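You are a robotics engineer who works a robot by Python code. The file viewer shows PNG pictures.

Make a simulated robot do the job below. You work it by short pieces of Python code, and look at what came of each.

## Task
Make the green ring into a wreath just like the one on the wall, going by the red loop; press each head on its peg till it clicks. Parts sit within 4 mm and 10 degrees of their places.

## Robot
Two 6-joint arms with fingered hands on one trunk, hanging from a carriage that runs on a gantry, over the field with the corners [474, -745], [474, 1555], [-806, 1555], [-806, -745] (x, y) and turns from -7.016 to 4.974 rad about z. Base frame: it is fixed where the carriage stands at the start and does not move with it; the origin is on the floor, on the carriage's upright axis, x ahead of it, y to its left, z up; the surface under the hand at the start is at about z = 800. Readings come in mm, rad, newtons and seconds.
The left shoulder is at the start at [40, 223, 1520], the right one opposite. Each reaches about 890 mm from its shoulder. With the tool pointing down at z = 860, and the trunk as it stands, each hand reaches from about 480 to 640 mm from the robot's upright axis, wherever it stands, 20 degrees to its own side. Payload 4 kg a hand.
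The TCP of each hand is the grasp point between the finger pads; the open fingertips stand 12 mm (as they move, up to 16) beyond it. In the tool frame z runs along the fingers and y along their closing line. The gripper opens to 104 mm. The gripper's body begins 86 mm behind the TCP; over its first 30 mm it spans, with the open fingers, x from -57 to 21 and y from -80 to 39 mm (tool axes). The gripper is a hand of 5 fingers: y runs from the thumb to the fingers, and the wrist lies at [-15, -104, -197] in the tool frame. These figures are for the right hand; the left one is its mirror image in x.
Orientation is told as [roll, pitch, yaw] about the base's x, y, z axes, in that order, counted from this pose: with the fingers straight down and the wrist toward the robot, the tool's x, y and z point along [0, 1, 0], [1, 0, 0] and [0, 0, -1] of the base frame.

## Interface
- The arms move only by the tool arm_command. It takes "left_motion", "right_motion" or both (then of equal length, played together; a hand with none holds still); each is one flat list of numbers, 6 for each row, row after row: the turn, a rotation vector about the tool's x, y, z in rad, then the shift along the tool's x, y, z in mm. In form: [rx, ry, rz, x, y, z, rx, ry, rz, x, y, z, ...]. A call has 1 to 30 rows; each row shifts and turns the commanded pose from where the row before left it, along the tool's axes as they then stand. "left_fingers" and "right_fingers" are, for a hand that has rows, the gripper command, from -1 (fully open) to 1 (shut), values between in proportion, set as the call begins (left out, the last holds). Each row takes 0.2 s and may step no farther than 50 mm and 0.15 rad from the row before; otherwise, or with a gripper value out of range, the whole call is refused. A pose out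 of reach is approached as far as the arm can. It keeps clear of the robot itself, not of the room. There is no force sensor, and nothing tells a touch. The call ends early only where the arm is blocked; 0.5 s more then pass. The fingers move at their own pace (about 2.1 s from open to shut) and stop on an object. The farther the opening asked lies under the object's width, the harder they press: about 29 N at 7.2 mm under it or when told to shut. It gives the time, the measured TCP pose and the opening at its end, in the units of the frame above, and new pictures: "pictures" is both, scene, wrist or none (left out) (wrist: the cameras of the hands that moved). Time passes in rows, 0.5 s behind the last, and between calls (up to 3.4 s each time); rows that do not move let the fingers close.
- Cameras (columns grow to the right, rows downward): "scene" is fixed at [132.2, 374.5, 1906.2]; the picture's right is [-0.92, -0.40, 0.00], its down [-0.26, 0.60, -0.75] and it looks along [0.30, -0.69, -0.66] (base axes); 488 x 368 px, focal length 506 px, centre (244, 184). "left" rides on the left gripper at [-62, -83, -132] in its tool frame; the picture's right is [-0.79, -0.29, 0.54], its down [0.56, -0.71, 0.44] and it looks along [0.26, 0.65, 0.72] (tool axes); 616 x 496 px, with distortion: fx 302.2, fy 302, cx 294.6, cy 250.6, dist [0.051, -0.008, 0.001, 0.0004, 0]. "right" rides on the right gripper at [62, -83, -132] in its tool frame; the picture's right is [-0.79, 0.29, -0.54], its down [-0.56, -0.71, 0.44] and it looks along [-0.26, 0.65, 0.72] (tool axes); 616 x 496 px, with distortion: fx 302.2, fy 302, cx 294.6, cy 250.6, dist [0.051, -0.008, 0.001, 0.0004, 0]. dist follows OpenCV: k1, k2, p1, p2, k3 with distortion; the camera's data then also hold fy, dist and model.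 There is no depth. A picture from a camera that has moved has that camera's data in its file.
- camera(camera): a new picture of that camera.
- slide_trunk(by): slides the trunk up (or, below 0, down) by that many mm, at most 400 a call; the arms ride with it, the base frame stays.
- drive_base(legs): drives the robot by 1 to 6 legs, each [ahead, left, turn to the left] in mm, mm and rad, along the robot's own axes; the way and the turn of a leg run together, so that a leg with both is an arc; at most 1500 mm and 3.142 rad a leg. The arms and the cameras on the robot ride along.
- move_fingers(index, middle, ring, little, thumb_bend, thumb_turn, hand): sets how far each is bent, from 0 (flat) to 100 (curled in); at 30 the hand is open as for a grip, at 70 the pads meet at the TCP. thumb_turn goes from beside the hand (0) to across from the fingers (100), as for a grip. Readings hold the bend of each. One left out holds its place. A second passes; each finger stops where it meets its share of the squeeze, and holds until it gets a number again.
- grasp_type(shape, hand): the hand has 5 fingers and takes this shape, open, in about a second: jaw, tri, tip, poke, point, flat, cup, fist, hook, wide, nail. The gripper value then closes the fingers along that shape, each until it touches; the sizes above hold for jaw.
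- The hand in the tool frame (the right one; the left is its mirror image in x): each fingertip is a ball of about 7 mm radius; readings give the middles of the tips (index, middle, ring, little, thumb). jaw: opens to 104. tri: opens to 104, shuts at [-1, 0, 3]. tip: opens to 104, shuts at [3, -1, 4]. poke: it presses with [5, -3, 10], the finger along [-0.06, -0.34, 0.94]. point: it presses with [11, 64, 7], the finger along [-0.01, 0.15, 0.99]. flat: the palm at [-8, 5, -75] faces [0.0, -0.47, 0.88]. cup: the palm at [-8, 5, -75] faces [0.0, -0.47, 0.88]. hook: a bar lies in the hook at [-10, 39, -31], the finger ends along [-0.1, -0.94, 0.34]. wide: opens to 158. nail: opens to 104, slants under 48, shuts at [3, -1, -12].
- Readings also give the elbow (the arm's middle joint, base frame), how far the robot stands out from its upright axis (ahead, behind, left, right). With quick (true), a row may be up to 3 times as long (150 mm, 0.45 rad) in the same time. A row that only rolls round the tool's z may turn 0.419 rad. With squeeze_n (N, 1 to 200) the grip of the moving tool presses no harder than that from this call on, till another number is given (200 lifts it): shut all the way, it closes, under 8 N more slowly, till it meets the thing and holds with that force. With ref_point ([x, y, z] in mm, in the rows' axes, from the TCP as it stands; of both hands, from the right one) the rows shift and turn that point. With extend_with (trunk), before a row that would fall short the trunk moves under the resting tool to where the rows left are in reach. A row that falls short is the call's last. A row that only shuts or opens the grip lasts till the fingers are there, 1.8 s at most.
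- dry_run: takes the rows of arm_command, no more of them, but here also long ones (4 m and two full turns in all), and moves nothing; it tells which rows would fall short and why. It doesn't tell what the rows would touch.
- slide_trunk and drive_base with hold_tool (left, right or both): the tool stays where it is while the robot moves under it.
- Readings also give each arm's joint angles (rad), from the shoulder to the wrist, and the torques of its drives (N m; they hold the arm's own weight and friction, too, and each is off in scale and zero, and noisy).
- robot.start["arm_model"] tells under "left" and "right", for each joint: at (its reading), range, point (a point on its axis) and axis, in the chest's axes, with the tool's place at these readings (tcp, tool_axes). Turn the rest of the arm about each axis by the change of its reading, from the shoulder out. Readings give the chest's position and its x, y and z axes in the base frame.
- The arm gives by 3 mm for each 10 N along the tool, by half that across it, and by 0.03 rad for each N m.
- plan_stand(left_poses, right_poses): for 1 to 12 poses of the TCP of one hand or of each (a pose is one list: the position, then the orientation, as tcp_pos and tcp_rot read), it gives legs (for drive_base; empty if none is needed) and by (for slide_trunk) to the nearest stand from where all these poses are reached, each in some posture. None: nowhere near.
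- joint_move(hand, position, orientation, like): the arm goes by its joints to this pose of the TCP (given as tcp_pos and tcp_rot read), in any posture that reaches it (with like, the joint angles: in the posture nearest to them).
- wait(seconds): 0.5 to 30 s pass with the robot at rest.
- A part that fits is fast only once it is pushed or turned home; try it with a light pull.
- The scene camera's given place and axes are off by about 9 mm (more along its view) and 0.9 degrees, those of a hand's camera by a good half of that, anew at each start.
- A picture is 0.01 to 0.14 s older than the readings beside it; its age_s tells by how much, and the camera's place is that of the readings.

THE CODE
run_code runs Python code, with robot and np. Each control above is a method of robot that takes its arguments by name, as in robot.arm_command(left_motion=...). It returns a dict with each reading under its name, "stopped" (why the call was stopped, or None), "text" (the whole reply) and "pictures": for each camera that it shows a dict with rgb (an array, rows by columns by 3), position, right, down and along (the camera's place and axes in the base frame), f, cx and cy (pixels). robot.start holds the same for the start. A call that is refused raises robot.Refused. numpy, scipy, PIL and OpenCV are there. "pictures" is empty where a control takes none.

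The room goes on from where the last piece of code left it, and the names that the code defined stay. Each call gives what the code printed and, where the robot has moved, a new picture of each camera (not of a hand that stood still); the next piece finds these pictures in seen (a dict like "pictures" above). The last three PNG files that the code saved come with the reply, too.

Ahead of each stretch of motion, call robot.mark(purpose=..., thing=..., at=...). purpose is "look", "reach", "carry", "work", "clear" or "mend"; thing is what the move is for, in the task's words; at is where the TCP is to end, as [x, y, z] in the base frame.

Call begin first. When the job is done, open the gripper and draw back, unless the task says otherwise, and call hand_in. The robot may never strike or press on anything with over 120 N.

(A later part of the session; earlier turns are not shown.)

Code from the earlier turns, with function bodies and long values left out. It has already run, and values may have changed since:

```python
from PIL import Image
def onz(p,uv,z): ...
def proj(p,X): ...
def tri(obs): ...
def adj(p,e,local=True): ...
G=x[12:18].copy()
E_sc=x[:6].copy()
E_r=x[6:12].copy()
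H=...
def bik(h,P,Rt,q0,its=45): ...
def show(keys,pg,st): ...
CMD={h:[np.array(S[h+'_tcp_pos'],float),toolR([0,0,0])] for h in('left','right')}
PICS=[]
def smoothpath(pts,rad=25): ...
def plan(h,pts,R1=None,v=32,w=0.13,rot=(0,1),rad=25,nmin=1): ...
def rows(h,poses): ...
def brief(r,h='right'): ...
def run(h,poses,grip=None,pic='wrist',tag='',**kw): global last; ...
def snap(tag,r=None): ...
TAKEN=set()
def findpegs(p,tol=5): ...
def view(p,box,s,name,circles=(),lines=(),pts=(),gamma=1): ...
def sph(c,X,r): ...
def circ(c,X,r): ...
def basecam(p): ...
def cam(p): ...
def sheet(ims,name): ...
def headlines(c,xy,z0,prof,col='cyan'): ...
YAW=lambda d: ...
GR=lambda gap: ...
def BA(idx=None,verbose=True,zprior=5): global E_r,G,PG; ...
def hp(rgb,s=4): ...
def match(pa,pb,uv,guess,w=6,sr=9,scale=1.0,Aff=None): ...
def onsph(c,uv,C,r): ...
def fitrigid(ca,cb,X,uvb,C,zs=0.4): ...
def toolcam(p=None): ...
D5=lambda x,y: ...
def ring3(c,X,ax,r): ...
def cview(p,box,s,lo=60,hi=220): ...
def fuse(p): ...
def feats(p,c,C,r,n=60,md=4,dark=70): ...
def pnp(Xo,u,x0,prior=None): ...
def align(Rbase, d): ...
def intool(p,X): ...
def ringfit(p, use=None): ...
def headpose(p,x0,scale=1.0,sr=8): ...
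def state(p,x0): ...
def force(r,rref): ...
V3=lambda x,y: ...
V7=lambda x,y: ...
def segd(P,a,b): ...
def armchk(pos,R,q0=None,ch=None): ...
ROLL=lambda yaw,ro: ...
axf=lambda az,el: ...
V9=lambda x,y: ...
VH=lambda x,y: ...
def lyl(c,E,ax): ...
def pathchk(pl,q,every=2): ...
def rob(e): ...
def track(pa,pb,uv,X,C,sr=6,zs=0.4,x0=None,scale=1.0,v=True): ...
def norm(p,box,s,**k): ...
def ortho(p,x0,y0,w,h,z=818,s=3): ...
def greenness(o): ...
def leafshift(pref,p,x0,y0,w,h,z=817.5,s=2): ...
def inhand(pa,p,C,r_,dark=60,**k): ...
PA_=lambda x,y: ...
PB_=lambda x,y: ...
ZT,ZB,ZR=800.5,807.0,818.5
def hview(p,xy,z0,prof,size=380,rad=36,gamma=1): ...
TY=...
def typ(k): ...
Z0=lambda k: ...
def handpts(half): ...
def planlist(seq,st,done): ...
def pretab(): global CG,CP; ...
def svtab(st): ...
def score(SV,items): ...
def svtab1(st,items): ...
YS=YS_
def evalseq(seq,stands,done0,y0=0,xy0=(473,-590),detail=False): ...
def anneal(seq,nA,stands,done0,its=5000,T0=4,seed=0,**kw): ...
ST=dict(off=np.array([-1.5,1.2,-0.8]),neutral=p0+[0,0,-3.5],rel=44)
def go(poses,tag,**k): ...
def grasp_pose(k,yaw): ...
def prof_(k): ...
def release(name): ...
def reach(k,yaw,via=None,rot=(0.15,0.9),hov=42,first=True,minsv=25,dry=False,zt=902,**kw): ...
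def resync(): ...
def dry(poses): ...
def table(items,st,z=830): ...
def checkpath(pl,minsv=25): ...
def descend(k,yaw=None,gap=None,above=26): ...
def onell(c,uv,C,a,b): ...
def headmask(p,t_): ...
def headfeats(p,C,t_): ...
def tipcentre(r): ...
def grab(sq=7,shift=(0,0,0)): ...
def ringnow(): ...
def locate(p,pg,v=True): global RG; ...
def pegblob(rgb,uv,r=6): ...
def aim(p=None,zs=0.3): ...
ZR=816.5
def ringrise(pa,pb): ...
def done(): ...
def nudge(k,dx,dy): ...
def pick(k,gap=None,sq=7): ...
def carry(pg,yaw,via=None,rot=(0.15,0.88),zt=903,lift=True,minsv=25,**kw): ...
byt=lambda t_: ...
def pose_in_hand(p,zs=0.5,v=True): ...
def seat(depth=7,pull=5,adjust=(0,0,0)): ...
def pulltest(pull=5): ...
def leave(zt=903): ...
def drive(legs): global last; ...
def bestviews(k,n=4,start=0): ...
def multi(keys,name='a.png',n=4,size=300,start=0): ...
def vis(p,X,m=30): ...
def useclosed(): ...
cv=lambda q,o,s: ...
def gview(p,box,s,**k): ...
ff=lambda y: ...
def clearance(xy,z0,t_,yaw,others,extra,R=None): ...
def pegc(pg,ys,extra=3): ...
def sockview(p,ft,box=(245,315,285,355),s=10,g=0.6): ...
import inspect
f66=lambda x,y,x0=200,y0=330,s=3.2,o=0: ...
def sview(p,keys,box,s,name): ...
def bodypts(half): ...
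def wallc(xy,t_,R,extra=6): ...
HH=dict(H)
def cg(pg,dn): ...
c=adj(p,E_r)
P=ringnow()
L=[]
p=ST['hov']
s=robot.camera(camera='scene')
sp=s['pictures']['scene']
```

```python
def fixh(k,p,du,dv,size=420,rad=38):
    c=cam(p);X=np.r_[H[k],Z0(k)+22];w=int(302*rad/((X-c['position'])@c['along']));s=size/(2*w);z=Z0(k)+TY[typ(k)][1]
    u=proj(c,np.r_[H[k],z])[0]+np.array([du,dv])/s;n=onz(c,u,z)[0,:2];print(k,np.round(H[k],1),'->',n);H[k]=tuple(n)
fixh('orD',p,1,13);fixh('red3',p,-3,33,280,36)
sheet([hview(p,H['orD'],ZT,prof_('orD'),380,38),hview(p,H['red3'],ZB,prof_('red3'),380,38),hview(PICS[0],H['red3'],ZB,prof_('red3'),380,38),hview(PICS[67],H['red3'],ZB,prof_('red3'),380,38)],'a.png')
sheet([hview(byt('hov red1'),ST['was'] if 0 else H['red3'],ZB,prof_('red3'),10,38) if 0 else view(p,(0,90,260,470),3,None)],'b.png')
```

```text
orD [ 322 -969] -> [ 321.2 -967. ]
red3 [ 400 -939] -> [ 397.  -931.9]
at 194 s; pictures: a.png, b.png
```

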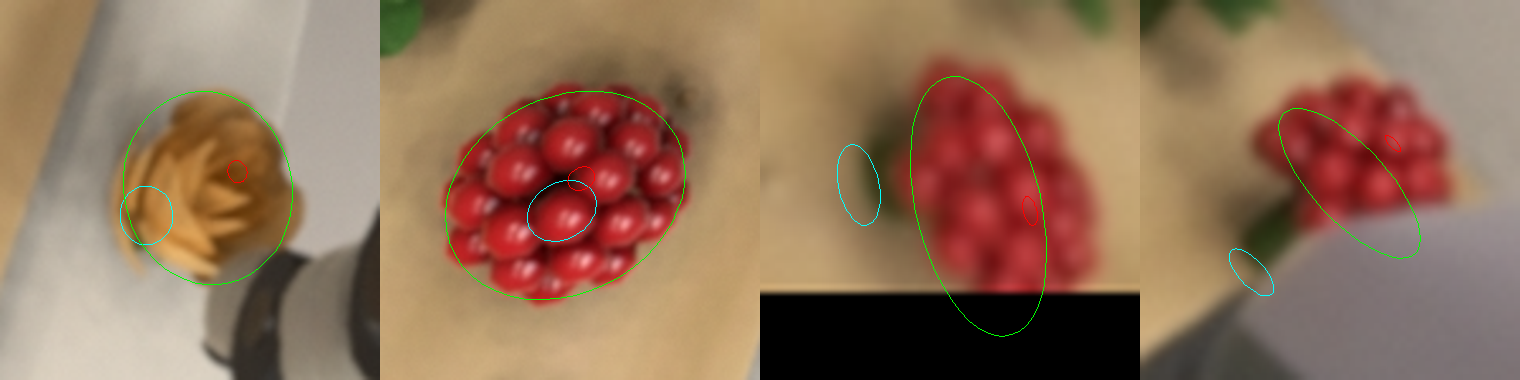

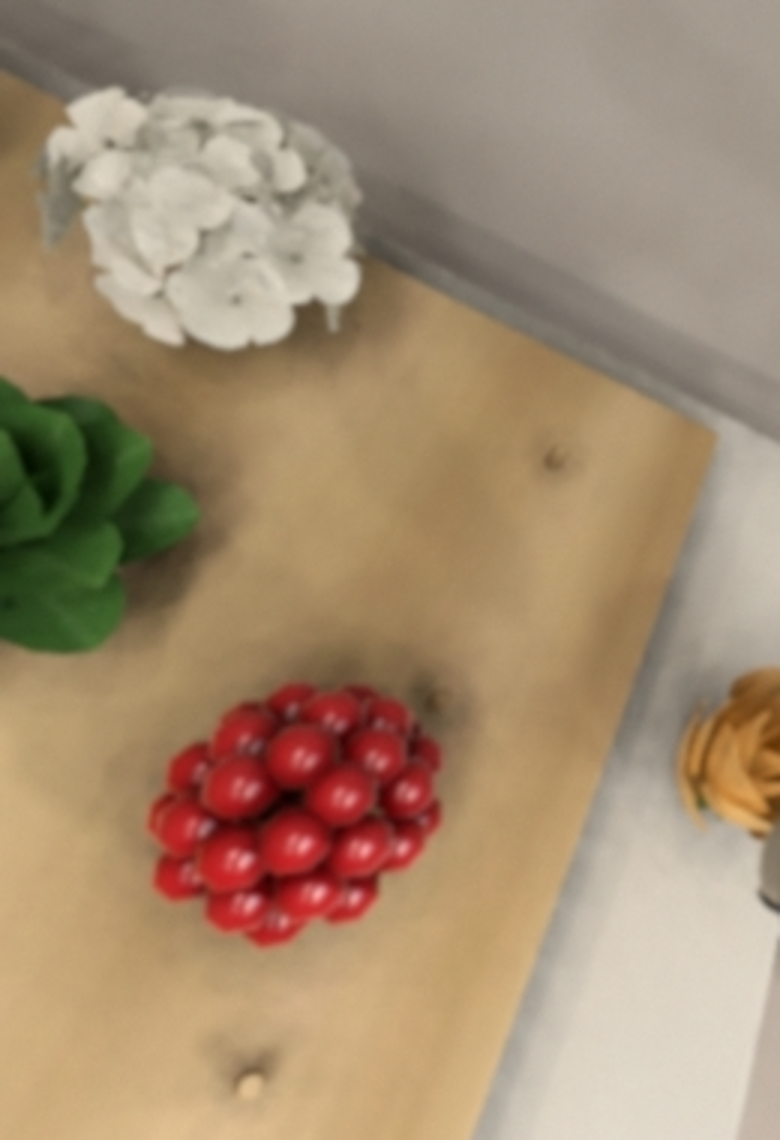

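```python
print(pegc(17,range(-110,-60,5)))
if pick('orD',49): carry(17,-95,zt=905)
```

```text
{-110: np.float64(16.1), -105: np.float64(16.5), -100: np.float64(16.7), -95: np.float64(17.2), -90: np.float64(17.8), -85: np.float64(18.8), -80: np.float64(19.7), -75: np.float64(17.2), -70: np.float64(14.8), -65: np.float64(12.3)}
path: rows 4 err 0.0 sv 67 dq 0.05 elbow y -820 hoop 643
t 195.6 stop None tcp [ 322.5 -969.4  836.5] meas-cmd [-0.5 -0.6 -1.4] drot(deg) [ 0.1 -0.1  0.1] gap 49.6
head in tool [-0.6 -1.6  5.8]
t 197.5 stop None tcp [ 322.7 -969.5  836.8] meas-cmd [-0.3 -0.7 -1.1] drot(deg) [ 0.  -0.2  0.1] gap 28.9
track n 24 of 32 cost 7 shift [-0.6  0.6  0.1] rot [ 5.3  0.6 -0.3] sd [1.6 1.5 0.9]
centre [-1.2 -1.   5.9] foot [-0.9 -3.7 36.2] tips: centre, r, z [-0.3 -1.  16.9  3.6] gap 28.9
GRIP OK
path: rows 13 err 0.0 sv 57 dq 0.13 elbow y -833 hoop 393
t 200.6 stop None tcp [ 404.6 -726.9  886.3] meas-cmd [-0.3 -0.5  0.3] drot(deg) [ 0.2 -0.1 -0.4] gap 29.0
track n 23 of 32 cost 9 shift [-0.4  0.9  0.1] rot [ 3.2  1.3 -1.6] sd [1.9 1.6 1.1]
centre [-1.  -0.7  5.9] foot [-0.4 -2.3 36.3] tips: centre, r, z [-0.3 -1.  16.9  3.6] gap 29.0
pegs seen [3, 4, 5, 15, 16, 17] shift at peg [-2.1 -1.3 -0.5] turn 0.45 cost 1.7
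to go [ -2.6   0.4 -26.4]
tilt 2.0
at 201 s; pictures: scene, right, b.png, a.png
```

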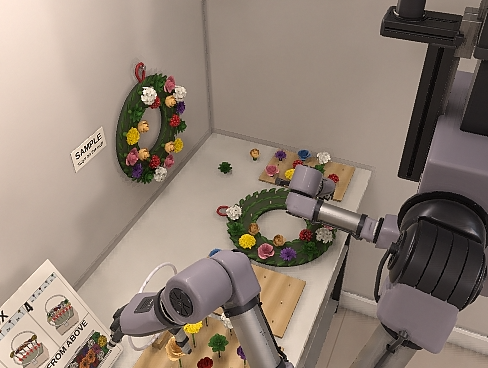

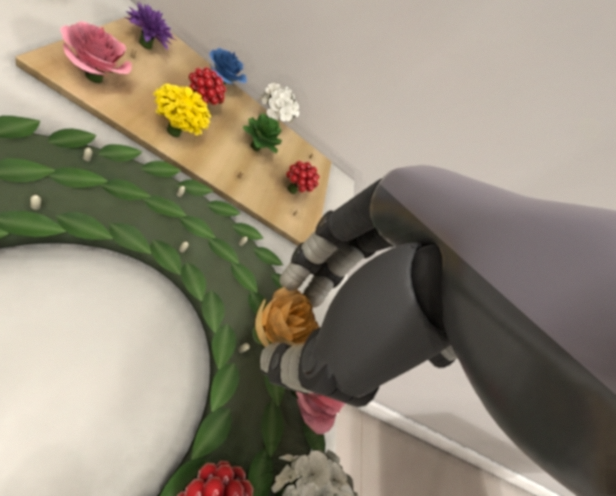

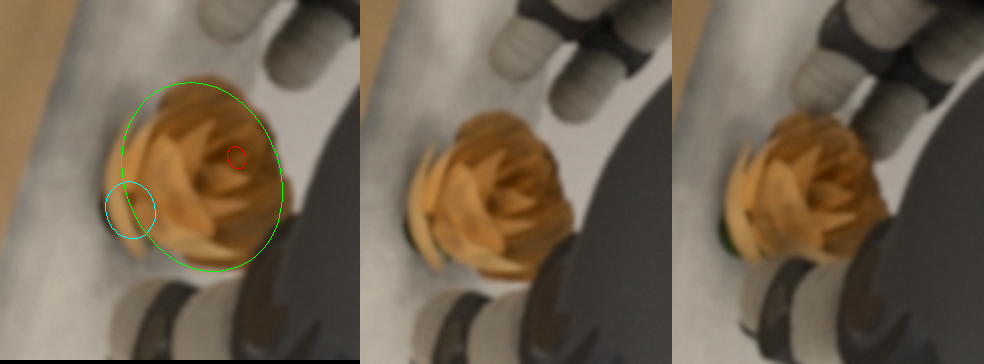

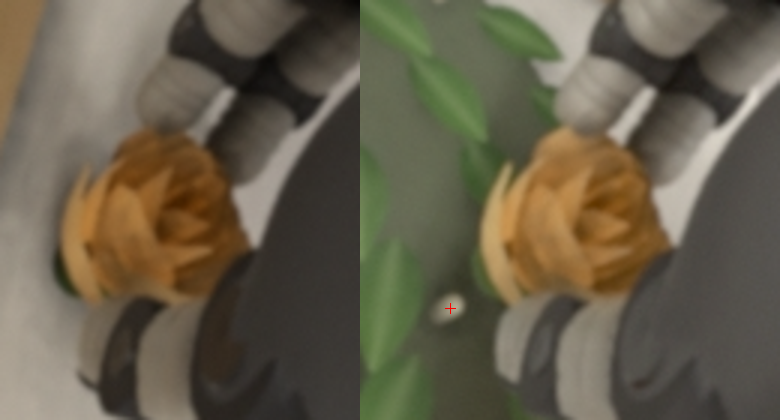

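```python
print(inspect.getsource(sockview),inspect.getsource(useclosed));print(ST['foot'],ST['d'])
f0=np.array([-0.6,-1.6,36.3])
sheet([sockview(ST['at'],f0),sockview(ST['closed'],ST['foot']),sockview(ST['hp'],ST['foot']),sockview(byt('hov p20'),np.array([-1.9,-3.5,35.5]))],'a.png')
```

```text
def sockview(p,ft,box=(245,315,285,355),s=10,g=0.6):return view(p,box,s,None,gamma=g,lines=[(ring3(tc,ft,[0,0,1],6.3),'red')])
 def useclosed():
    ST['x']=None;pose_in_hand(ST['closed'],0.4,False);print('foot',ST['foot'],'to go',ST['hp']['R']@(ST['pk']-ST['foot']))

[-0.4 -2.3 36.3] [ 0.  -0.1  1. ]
at 201 s; pictures: a.png
```

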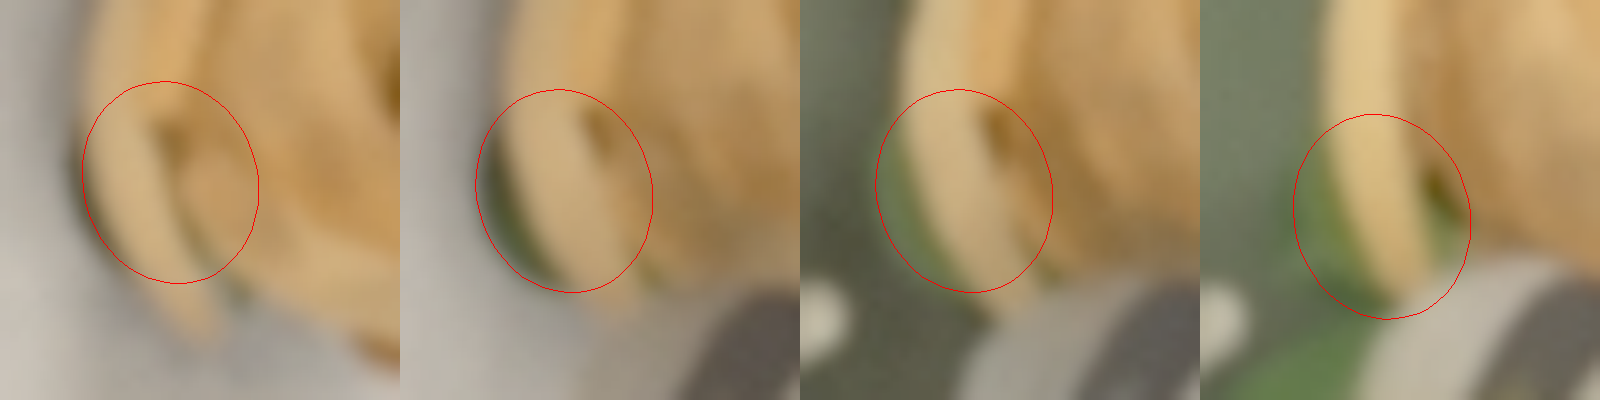

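```python
if seat(depth=7):
    ST['rel']+=3;done();reach('red3',-98,zt=906)
    sheet([Image.open('a.png').copy(),view(ST['hov'],(0,0,616,496),1.0,None)],'a.png')
```

```text
t 202.4 stop None tcp [ 402.5 -726.6  850.2] meas-cmd [ 0.2 -0.7  6.6] drot(deg) [-0.1 -0.3 -0.3] gap 30.2
press force [-3.9  0.6 16.8] went down -36.3 seat at -35.4 slip [-1.6  1.3 -1.7] [ 0.6 -0.3 -0.1]
t 203.3 stop None tcp [ 401.1 -727.   854.8] meas-cmd [-1.2 -1.1 -0.8] drot(deg) [ 0.3 -0.3 -0.2] gap 29.7
pull force [ 0.4  0.2 -3. ] hand rose 4.8 rise against the ring (2.0, 64) head in grip [ 1.5 -0.1  0.7] tilt 3.2
NOT SURE
at 203 s; pictures: scene, right, b.png
```

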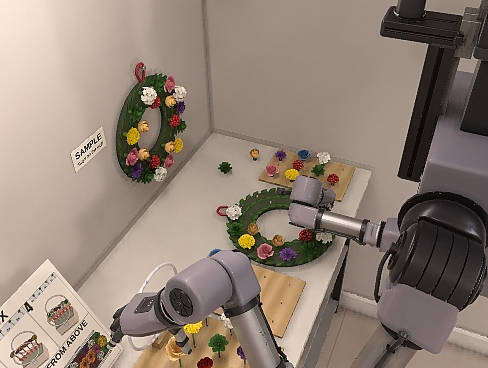

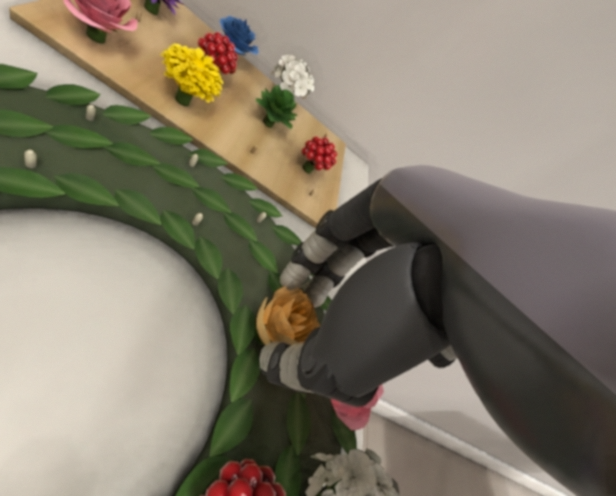

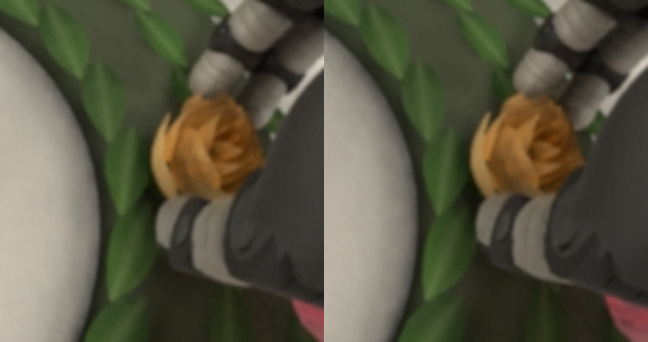

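```python
def pullmore(pull):
    R=CMD['right'][1];pp=ST['pp'];robot.mark(purpose='work',thing=typ(ST['k'])+' head, light pull',at=[float(a) for a in ST['neutral']+ST['off']+[0,0,pull]])
    pu=go([(ST['neutral']+[0,0,pull],R)],'pull');rr=ringrise(pp,pu);up_=pu['T'][2]-pp['T'][2]
    print('pull force',force(pu['r'],ST['hp']['r']),'hand rose %.1f'%up_,'rise against the ring',rr);sheet([view(q,(175,235,355,425),1.8,None) for q in(pp,pu)],'b.png')
    ok_=rr is not None and rr[0]<2.8 and up_-rr[0]>3.8;print('HOLDS' if ok_ else 'NOT SURE');return ok_
if pullmore(8):
    ST['rel']+=3;done();reach('red3',-98,zt=906)
    sheet([Image.open('a.png').copy(),view(ST['hov'],(0,0,616,496),1.0,None)],'a.png')
```

```text
t 204.0 stop None tcp [ 401.8 -725.5  856.7] meas-cmd [-0.5  0.4 -1.9] drot(deg) [ 0.3 -0.3 -0.2] gap 29.5
pull force [ 0.8  0.5 -2.6] hand rose 6.5 rise against the ring (1.9, 64)
HOLDS
t 204.7 stop None tcp [ 402.9 -726.   850.9] meas-cmd [ 0.6 -0.1  0.3] drot(deg) [ 0.3 -0.2 -0.2] gap 29.5
path: rows 12 err 0.0 sv 82 dq 0.12 elbow y -762 hoop 386
t 208.4 stop None tcp [ 397.3 -934.4  879.7] meas-cmd [-1.6 -0.6 -0.8] drot(deg) [ 0.2  0.  -0.3] gap 40.3
at 208 s; pictures: scene, right, b.png, a.png
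```

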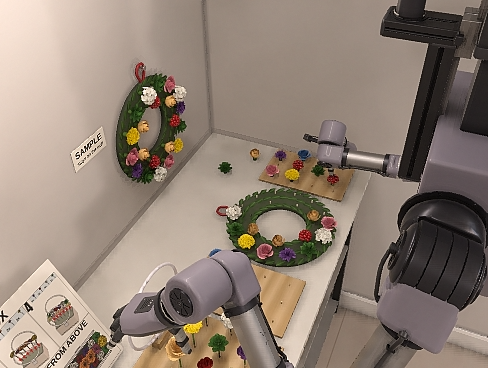

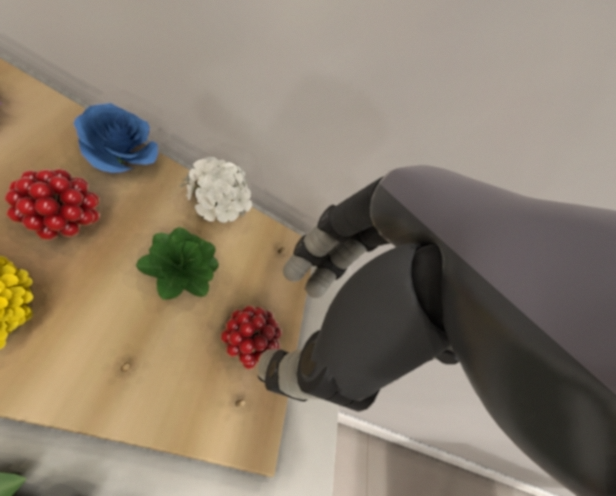

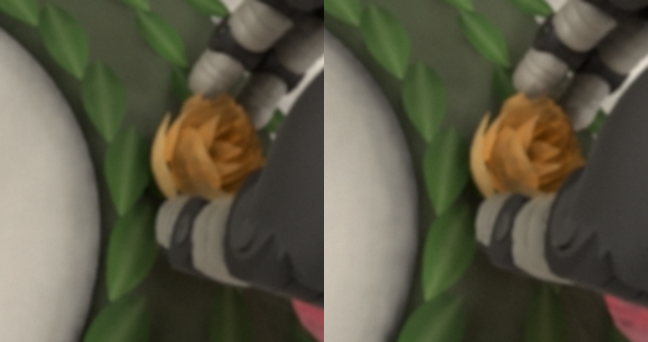

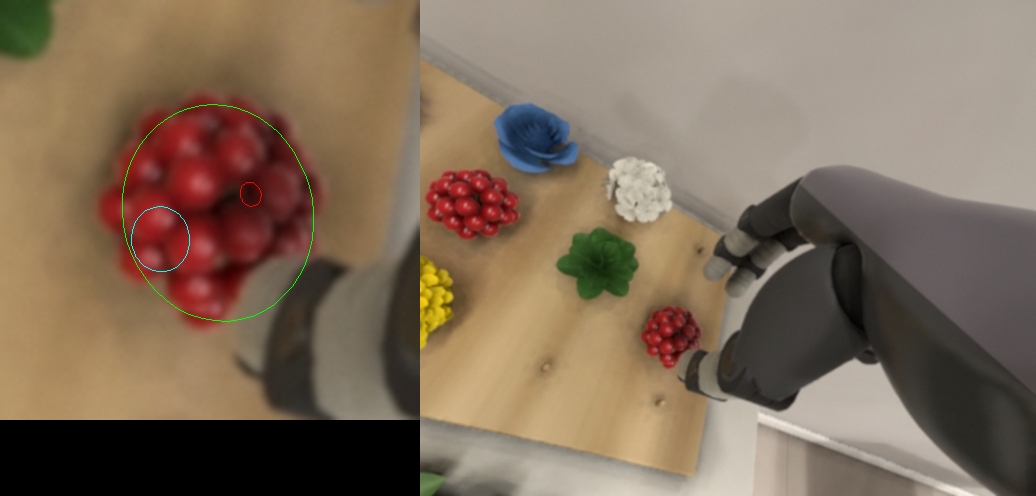

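```python
p=ST['hov'];fixh('red3',p,-5,-2)
sheet([hview(p,H[k],ZB,prof_(k),420,38) for k in('green3','white2','red2','blue2')],'a.png')
p2=byt('hov p17')
sheet([hview(p2,H[k],ZB,prof_(k),300,38) for k in('green3','white2','red2','yellow2','pink3','red3')],'b.png')
```

```text
red3 [ 397.  -931.9] -> [ 398.  -931.9]
at 208 s; pictures: a.png, b.png
```

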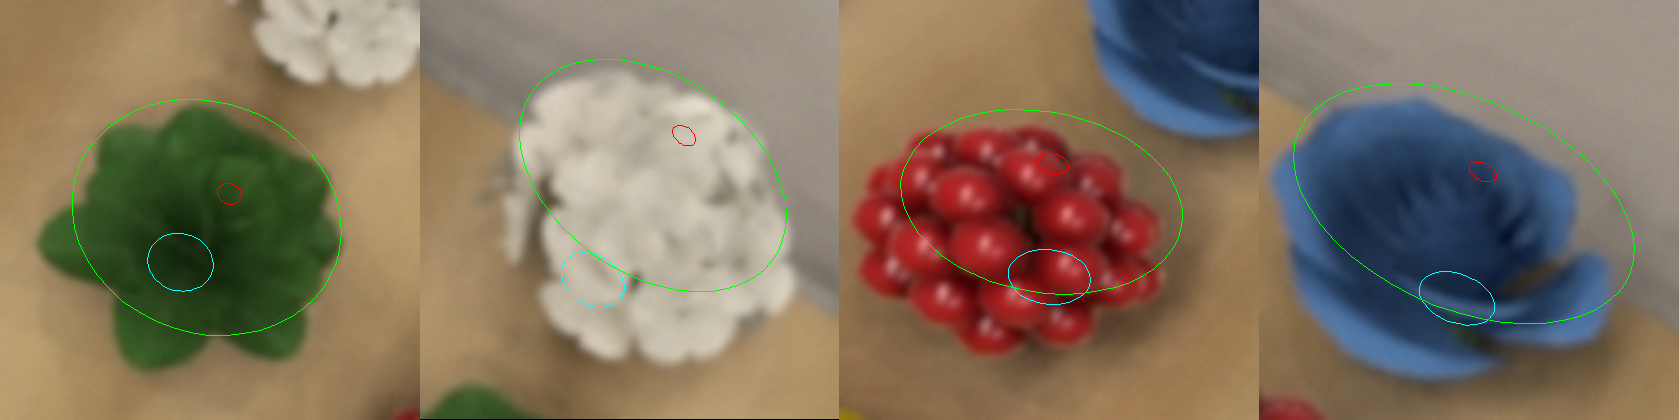

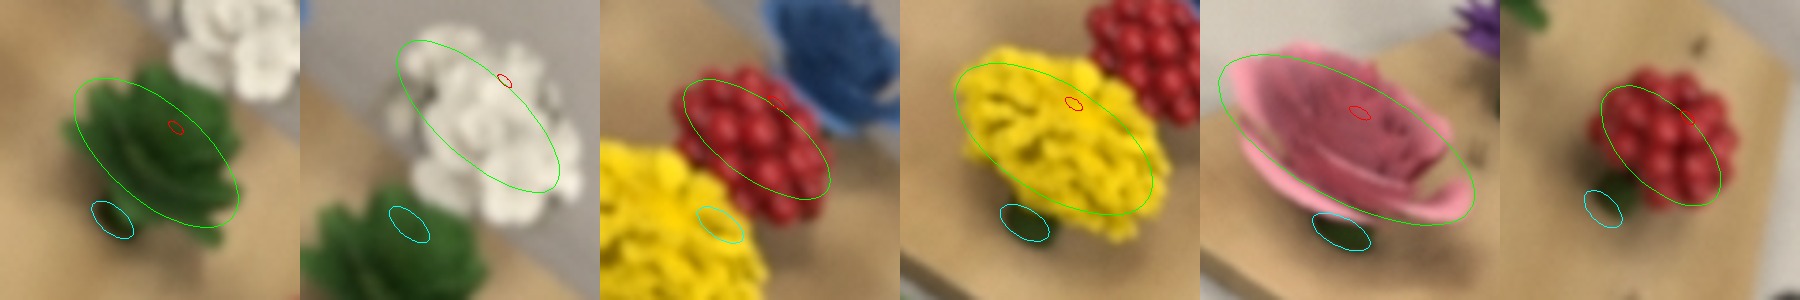

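```python
pA,pB,pC,pD=byt('hov red3'),byt('hov p17'),byt('hov orD'),byt('pull')
sheet([view(pA,(90,330,310,490),4,None),view(pB,(210,140,370,260),5.3,None)],'a.png')
sheet([view(pC,(50,200,300,480),2.8,None),view(pD,(220,120,380,240),5.3,None)],'b.png')
```

```text
at 208 s; pictures: a.png, b.png
```

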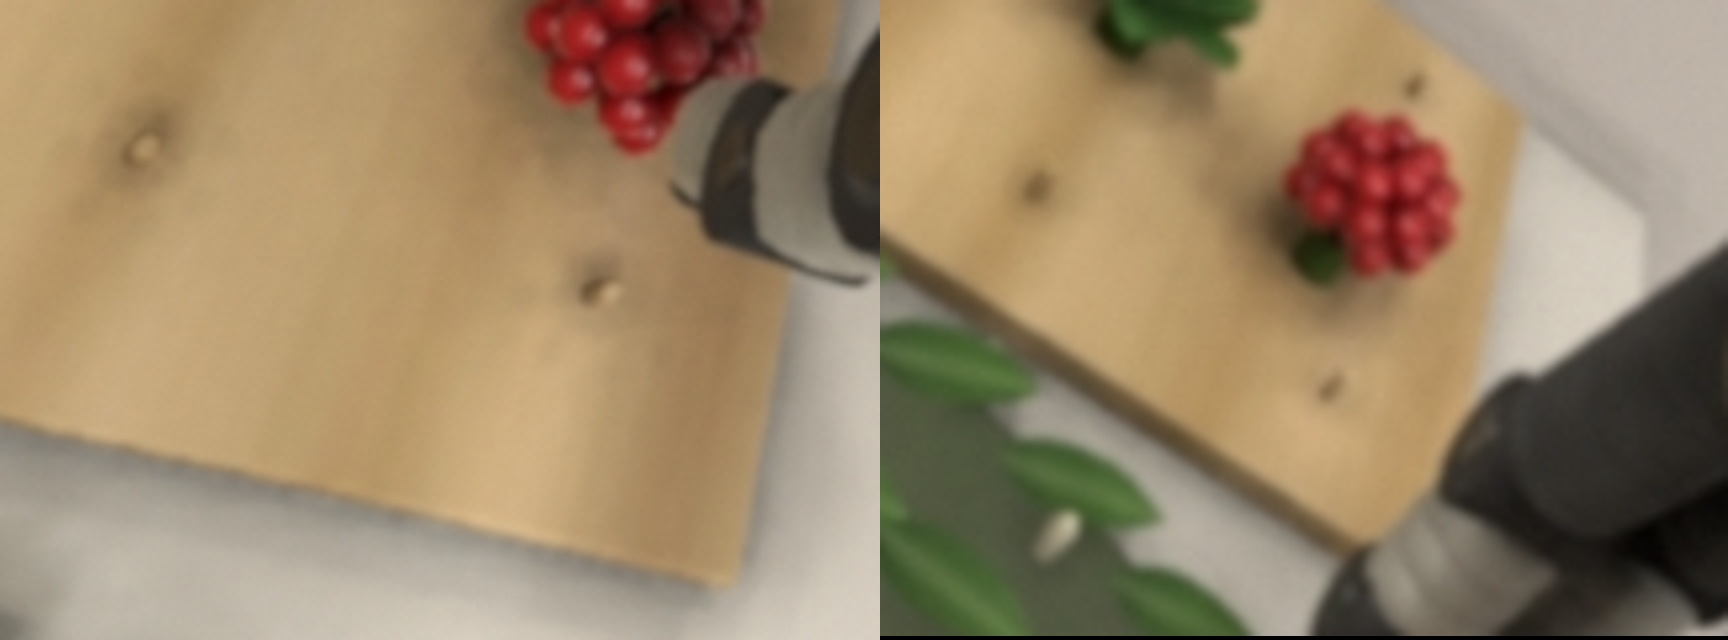

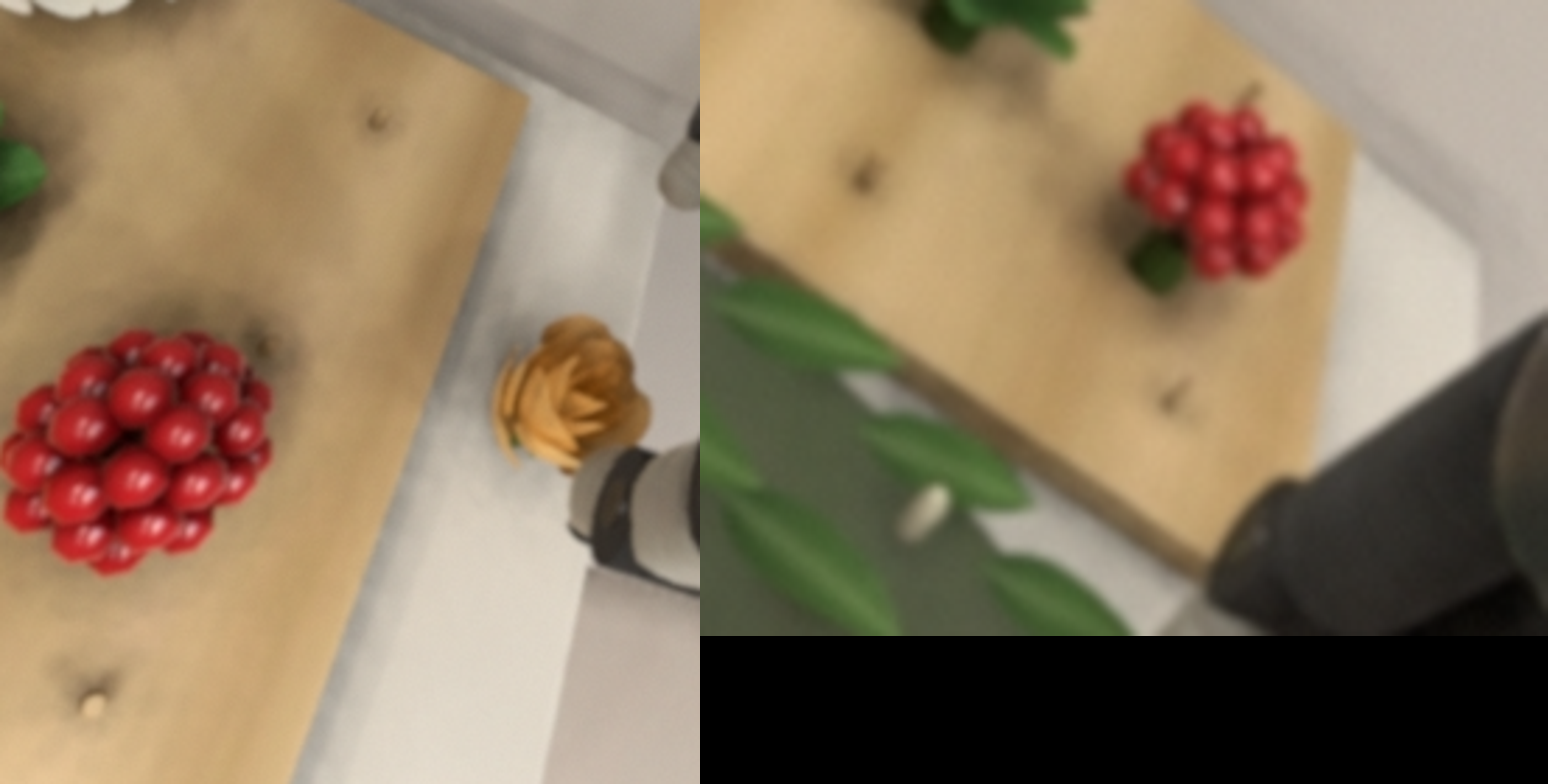

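```python
fA=lambda x,y:(x/4+90-.5,y/4+330-.5);fB=lambda x,y:((x-880)/5.3+210-.5,y/5.3+140-.5);fC=lambda x,y:(x/2.8+50-.5,y/2.8+200-.5);fD=lambda x,y:((x-700)/5.3+220-.5,y/5.3+120-.5)
cA,cB,cC,cD=map(cam,(pA,pB,pC,pD))
print('pin458 base',tri([(cA,fA(140,151)),(cB,fB(1034,192)),(cD,fD(862,183))]))
print('pin385 base',tri([(cA,fA(591,294)),(cB,fB(1326,392)),(cD,fD(1169,402)),(cC,fC(93,700))]))
print('far corner',tri([(cB,fB(1527,115)),(cD,fD(1357,143)),(cC,fC(529,97))]))
print('table corner',tri([(cB,fB(1645,213)),(cD,fD(1478,250)),(cC,fC(668,150))]))
print('far pin',tri([(cB,fB(1411,91)),(cA,(278.7,251)),(cC,fC(376,124))]))
```

```text
pin458 base (array([ 458.2, -896.4,  810. ]), [array([-0.3, -0.3]), array([-0.7,  0.6]), array([ 0.9, -0.5])])
pin385 base (array([ 386.1, -897.1,  809.9]), [array([ 0.6, -1.3]), array([-0.2,  0.7]), array([0.9, 0.2]), array([-3.2,  0.3])])
far corner (array([  349.3, -1054.6,   808.4]), [array([-0.8,  0.7]), array([ 0.7, -0.7]), array([ 0.2, -0.1])])
table corner (array([  297.2, -1066.6,   801.8]), [array([-0.5,  0.7]), array([ 0.6, -0.6]), array([-0.1, -0.2])])
far pin (array([  386.1, -1022.3,   810.4]), [array([-0.1,  0.3]), array([ 0.8, -0.1]), array([-0.9, -0.5])])
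at 208 s; pictures: none, as the robot has not moved
```

```python
H.update(green3=(458.5,-959.8),white2=(458.5,-1023),red2=(531,-959.6),blue2=(531,-1023),yellow2=(531,-896.7),pink3=(603.3,-896.3),purple2=(608.5,-993),orC=(694,-963),greenL=(760,-855))
print(pegc(16,range(-110,-60,5)))
if pick('red3',50): carry(16,-90,zt=905);useclosed()
```

```text
{-110: np.float64(27.6), -105: np.float64(29.5), -100: np.float64(31.1), -95: np.float64(32.6), -90: np.float64(33.9), -85: np.float64(35.7), -80: np.float64(37.2), -75: np.float64(35.4), -70: np.float64(32.8), -65: np.float64(30.5)}
path: rows 4 err 0.0 sv 88 dq 0.05 elbow y -759 hoop 581
t 209.6 stop None tcp [ 400.1 -934.7  839.7] meas-cmd [-0.3 -0.8  1. ] drot(deg) [ 0.2  0.  -0.3] gap 47.6
head in tool [-1.4 -2.4  5.6]
t 211.5 stop None tcp [ 400.2 -934.7  839.9] meas-cmd [-0.2 -0.8  1.2] drot(deg) [ 0.1  0.  -0.3] gap 31.7
track n 27 of 31 cost 11 shift [-0.4  2.2 -0. ] rot [-1.4 -0.3  1.7] sd [1.  1.2 0.5]
centre [-1.9 -0.3  5.6] foot [-2.   0.4 31.6] tips: centre, r, z [ 0.4  0.4 17.2  4.1] gap 31.7
GRIP OK
path: rows 10 err 0.0 sv 83 dq 0.10 elbow y -767 hoop 432
t 213.8 stop None tcp [ 474.  -775.6  879. ] meas-cmd [ 1.3  1.3 -1.1] drot(deg) [-0.1  0.1 -0. ] gap 31.7
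track n 28 of 31 cost 6 shift [ 0.   2.3 -0. ] rot [-1.9  1.8  1.3] sd [0.9 1.1 0.5]
centre [-1.4 -0.1  5.6] foot [-0.6  0.8 31.6] tips: centre, r, z [ 0.4  0.4 17.2  4.1] gap 31.7
pegs seen [2, 3, 4, 15, 16] shift at peg [ 0.9  2.6 -0.5] turn -0.28 cost 1.2
to go [ -2.5   1.3 -23.5]
tilt 2.1
foot [-2.   0.4 31.6] to go [ -1.1   1.  -23.5]
at 214 s; pictures: scene, right, b.png, a.png
```

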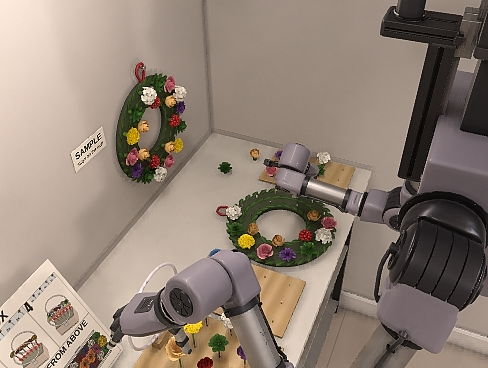

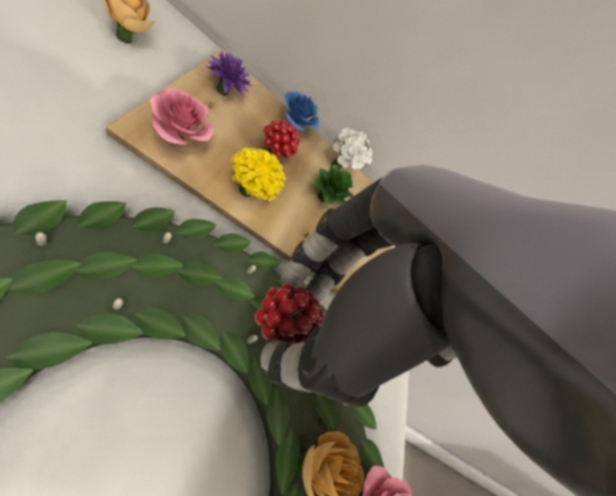

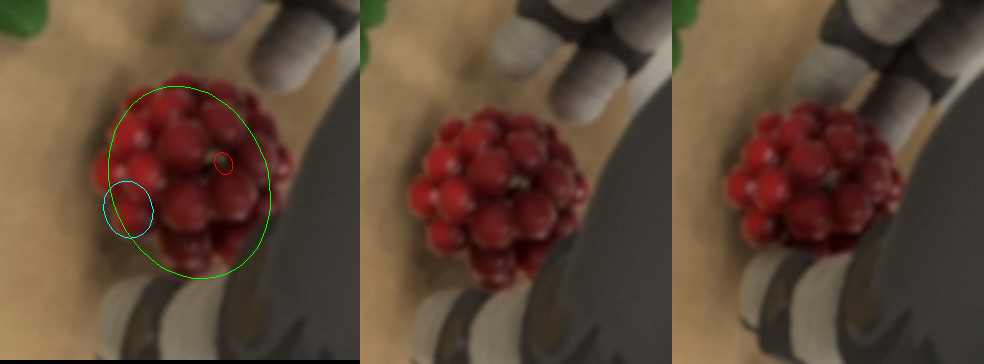

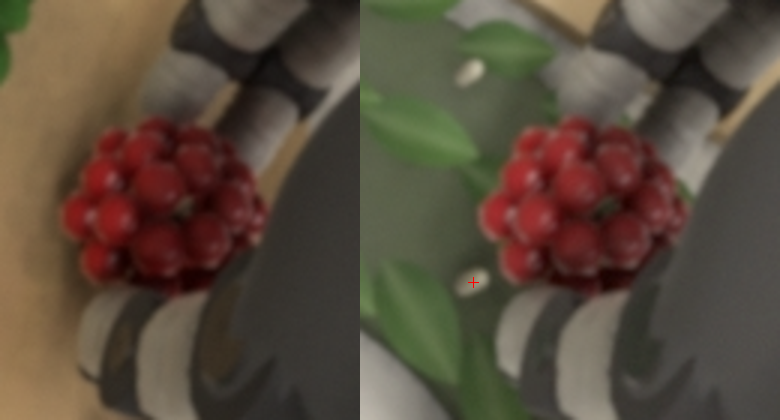

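```python
def pickc(k,ys,extra=6):return {int(y):round(float(clearance(H[k],Z0(k),typ(k),y,[(H[n],Z0(n),typ(n)) for n in H if n!=k and n!=ST['k']],extra)),1) for y in ys}
pc=pickc('yellow2',range(-70,-10,5));print(pc);yy=max(pc,key=pc.get)
ok=seat(depth=7,pull=6,adjust=(0.7,0.1,0))
if ok:
    ST['rel']+=4;done();reach('yellow2',yy,zt=906)
    sheet([Image.open('a.png').copy(),view(ST['hov'],(0,0,616,496),1.0,None)],'a.png')
```

```text
{-70: -8.4, -65: -6.1, -60: -2.6, -55: 1.4, -50: 5.5, -45: 9.8, -40: 7.7, -35: 4.1, -30: 0.9, -25: -1.5, -20: -3.2, -15: -4.3}
t 215.9 stop None tcp [ 472.7 -776.7  844.5] meas-cmd [ 1.8 -0.8  3.9] drot(deg) [-0.2 -0.  -0.1] gap 32.1
press force [-0.3 -0.1  7.1] went down -34.4 seat at -32.5 slip [-0.3 -0.4 -0.5] [-1.2  0.3  0.9]
t 216.7 stop None tcp [ 470.5 -775.2  852.1] meas-cmd [-0.4  0.7 -1.5] drot(deg) [-0.3  0.1 -0.2] gap 30.3
pull force [ 0.7 -1.3 -3.1] hand rose 8.0 rise against the ring (-0.3, 44) head in grip [0.1 0.6 2. ] tilt 3.6
HOLDS
t 217.4 stop None tcp [ 470.3 -775.9  846.1] meas-cmd [-0.6 -0.  -1.5] drot(deg) [-0.1  0.1 -0.2] gap 30.2
path: rows 12 err 0.0 sv 99 dq 0.11 elbow y -744 hoop 424
t 221.1 stop None tcp [ 533.4 -898.1  880.5] meas-cmd [-0.2 -0.1 -1.3] drot(deg) [-0.  -0.  -0.1] gap 43.2
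at 221 s; pictures: scene, right, b.png, a.png
```

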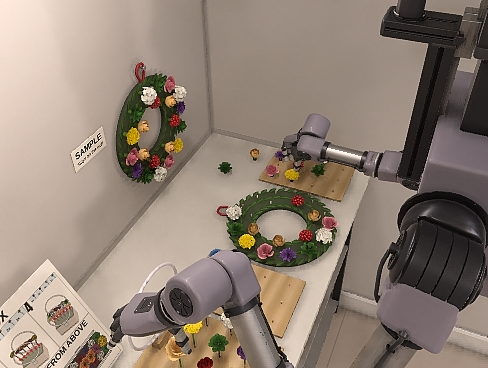

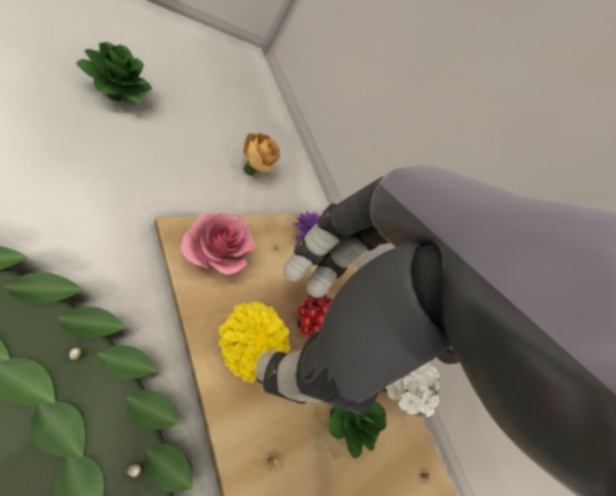

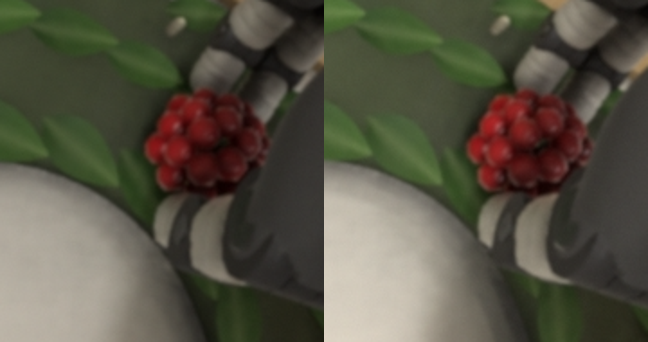

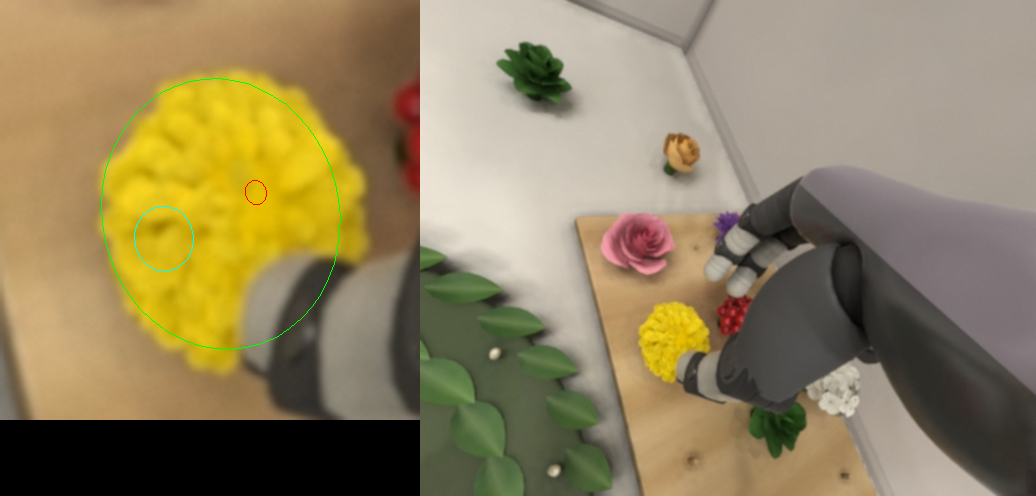

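```python
p=ST['hov'];p2=byt('hov p16');fixh('yellow2',p,9,6)
sheet([hview(q,H[k],Z0(k),prof_(k),300,38) for q,k in((p,'yellow2'),(p2,'yellow2'),(p,'pink3'),(p2,'pink3'),(p2,'red2'),(p2,'purple2'))],'a.png')
sheet([hview(q,H[k],Z0(k),prof_(k),300,38) for q,k in((p,'greenL'),(p,'orC'),(p2,'orC'),(p,'green3'),(p,'white2'))],'b.png')
print(pegc(6,range(-40,15,5)))
```

```text
yellow2 [ 531.  -896.7] -> [ 529.5 -898. ]
{-40: np.float64(0.8), -35: np.float64(3.0), -30: np.float64(5.5), -25: np.float64(8.3), -20: np.float64(11.2), -15: np.float64(14.2), -10: np.float64(14.5), -5: np.float64(15.2), 0: np.float64(15.5), 5: np.float64(12.5), 10: np.float64(9.5)}
at 221 s; pictures: a.png, b.png
```

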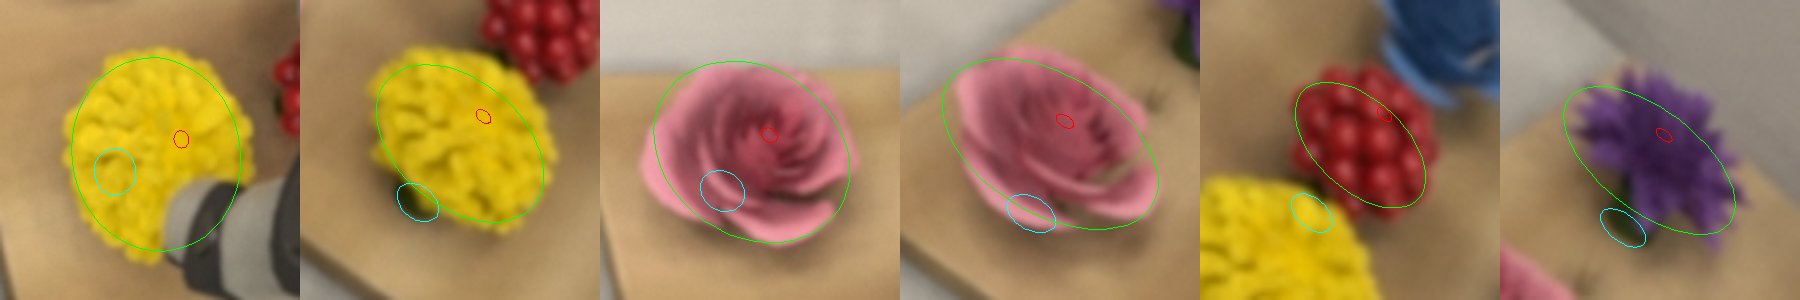

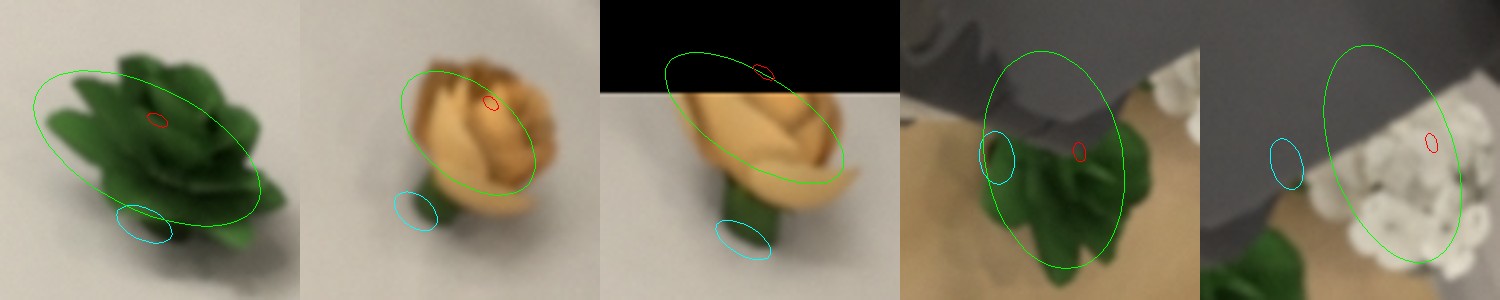

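```python
fixh('greenL',p,13,0,300,38);fixh('orC',p,16,-2,300,38);H['yellow2']=(529.9,-897.7)
if pick('yellow2',57): carry(6,-15,zt=905)
```

```text
greenL [ 760 -855] -> [ 761.2 -857.9]
orC [ 694 -963] -> [ 695.3 -968.1]
path: rows 4 err 0.0 sv 91 dq 0.06 elbow y -740 hoop 569
t 222.3 stop None tcp [ 533.8 -898.7  838.4] meas-cmd [ 1.1 -0.5 -1.1] drot(deg) [ 0.   0.  -0.1] gap 54.6
head in tool [-1.3 -3.9  4.4]
t 224.2 stop None tcp [ 533.6 -898.7  838.6] meas-cmd [ 0.9 -0.5 -0.9] drot(deg) [ 0.   0.  -0.1] gap 38.4
track n 47 of 50 cost 12 shift [-0.6  0.8  0.1] rot [ 2.2  0.9 -0.3] sd [0.6 0.8 0.4]
centre [-1.9 -3.   4.6] foot [-1.4 -4.1 31.6] tips: centre, r, z [-0.4 -3.2 21.5  3.7] gap 38.4
GRIP OK
path: rows 11 err 0.0 sv 69 dq 0.15 elbow y -785 hoop 570
t 226.9 stop None tcp [ 384.1 -770.1  880.3] meas-cmd [ 0.9  0.2 -0.2] drot(deg) [ 0.2 -0.2  0. ] gap 38.7
track n 40 of 50 cost 17 shift [-0.6  1.1  0.1] rot [ 2.  -1.5  0.9] sd [0.6 0.9 0.4]
centre [-1.9 -2.8  4.5] foot [-2.5 -3.7 31.5] tips: centre, r, z [-0.3 -3.3 21.7  3.7] gap 38.7
pegs seen [3, 6, 14, 15] shift at peg [-1.9 -0.1  0.1] turn -0.26 cost 1.0
to go [ -2.9  -0.  -24.5]
tilt 2.2
at 227 s; pictures: scene, right, b.png, a.png
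```

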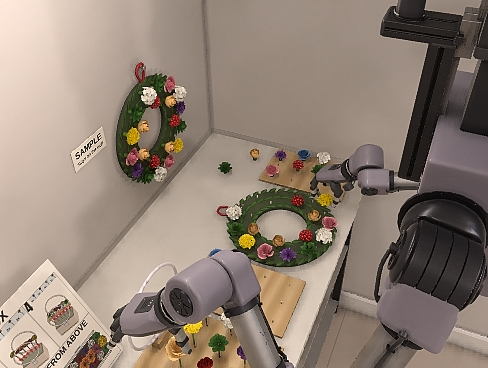

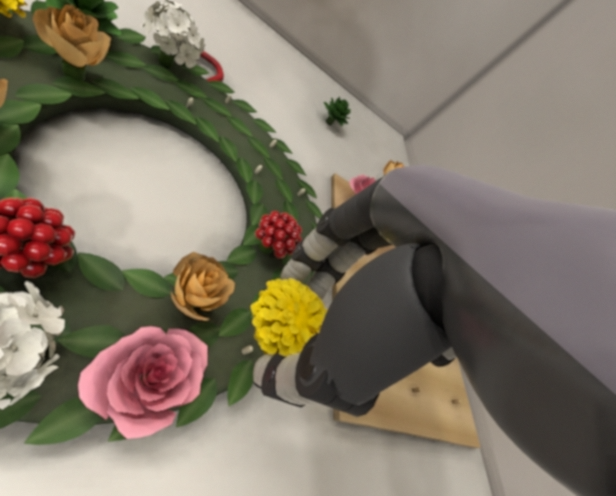

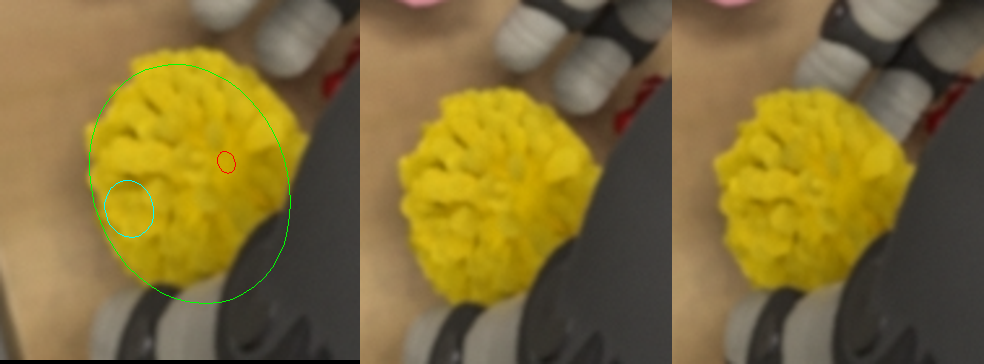

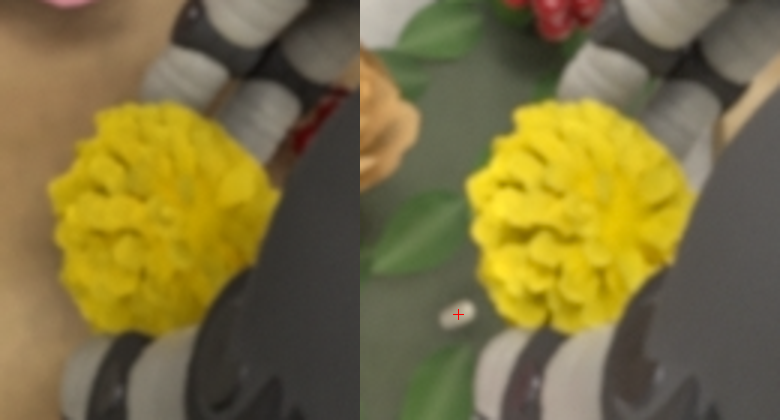

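```python
pc=pickc('red2',range(-110,0,5));print(pc);S0=svtab((49.5,-353,1385,0));print(S0['red2'][:24].round(),S0[14][:24].round())
cand={y:min(c,12)+min(S0['red2'][list(YS).index(y)],60)/6-abs(y+45)/60 for y,c in pc.items()};yy=max(cand,key=cand.get);print('yaw',yy)
ok=seat(depth=7,pull=6,adjust=(0.5,0,0))
if ok:
    ST['rel']+=3;done();reach('red2',yy,zt=906)
    sheet([Image.open('a.png').copy(),view(ST['hov'],(0,0,616,496),1.0,None)],'a.png')
```

```text
{-110: -7.2, -105: -7.3, -100: -7.3, -95: -7.1, -90: -5.7, -85: -7.1, -80: -7.3, -75: -7.3, -70: -7.2, -65: -5.9, -60: -3.8, -55: -1.4, -50: 1.6, -45: 5.0, -40: 8.4, -35: 9.5, -30: 9.8, -25: 10.7, -20: 10.3, -15: 9.2, -10: 8.0, -5: 7.1}
[39. 48. 57. 64. 70. 75. 80. 84. 88. 91. 92. 88. 85. 81. 77. 73. 69. 66. 63. 60. 57. 55. 53. 50.] [59. 66. 72. 78. 83. 87. 90. 93. 94. 94. 93. 92. 91. 90. 89. 89. 89. 89. 90. 91. 92. 93. 94. 94.]
yaw -25
t 229.0 stop None tcp [ 380.5 -770.8  842.3] meas-cmd [ 0.4 -0.   2.3] drot(deg) [ 0.2 -0.2  0. ] gap 39.8
press force [ 0.1 -0.9  8.5] went down -37.7 seat at -33.5 slip [-1.2 -0.1 -3.1] [-0.3 -0.1  0.8]
t 229.8 stop None tcp [ 379.8 -770.1  851.1] meas-cmd [-0.3  0.7 -1.9] drot(deg) [ 0.3 -0.1 -0.1] gap 38.9
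pull force [ 1.9 -0.8 -4.3] hand rose 8.7 rise against the ring (2.8, 21) head in grip [ 0.7 -0.3  0.8] tilt 3.2
NOT SURE
at 230 s; pictures: scene, right, b.png
```

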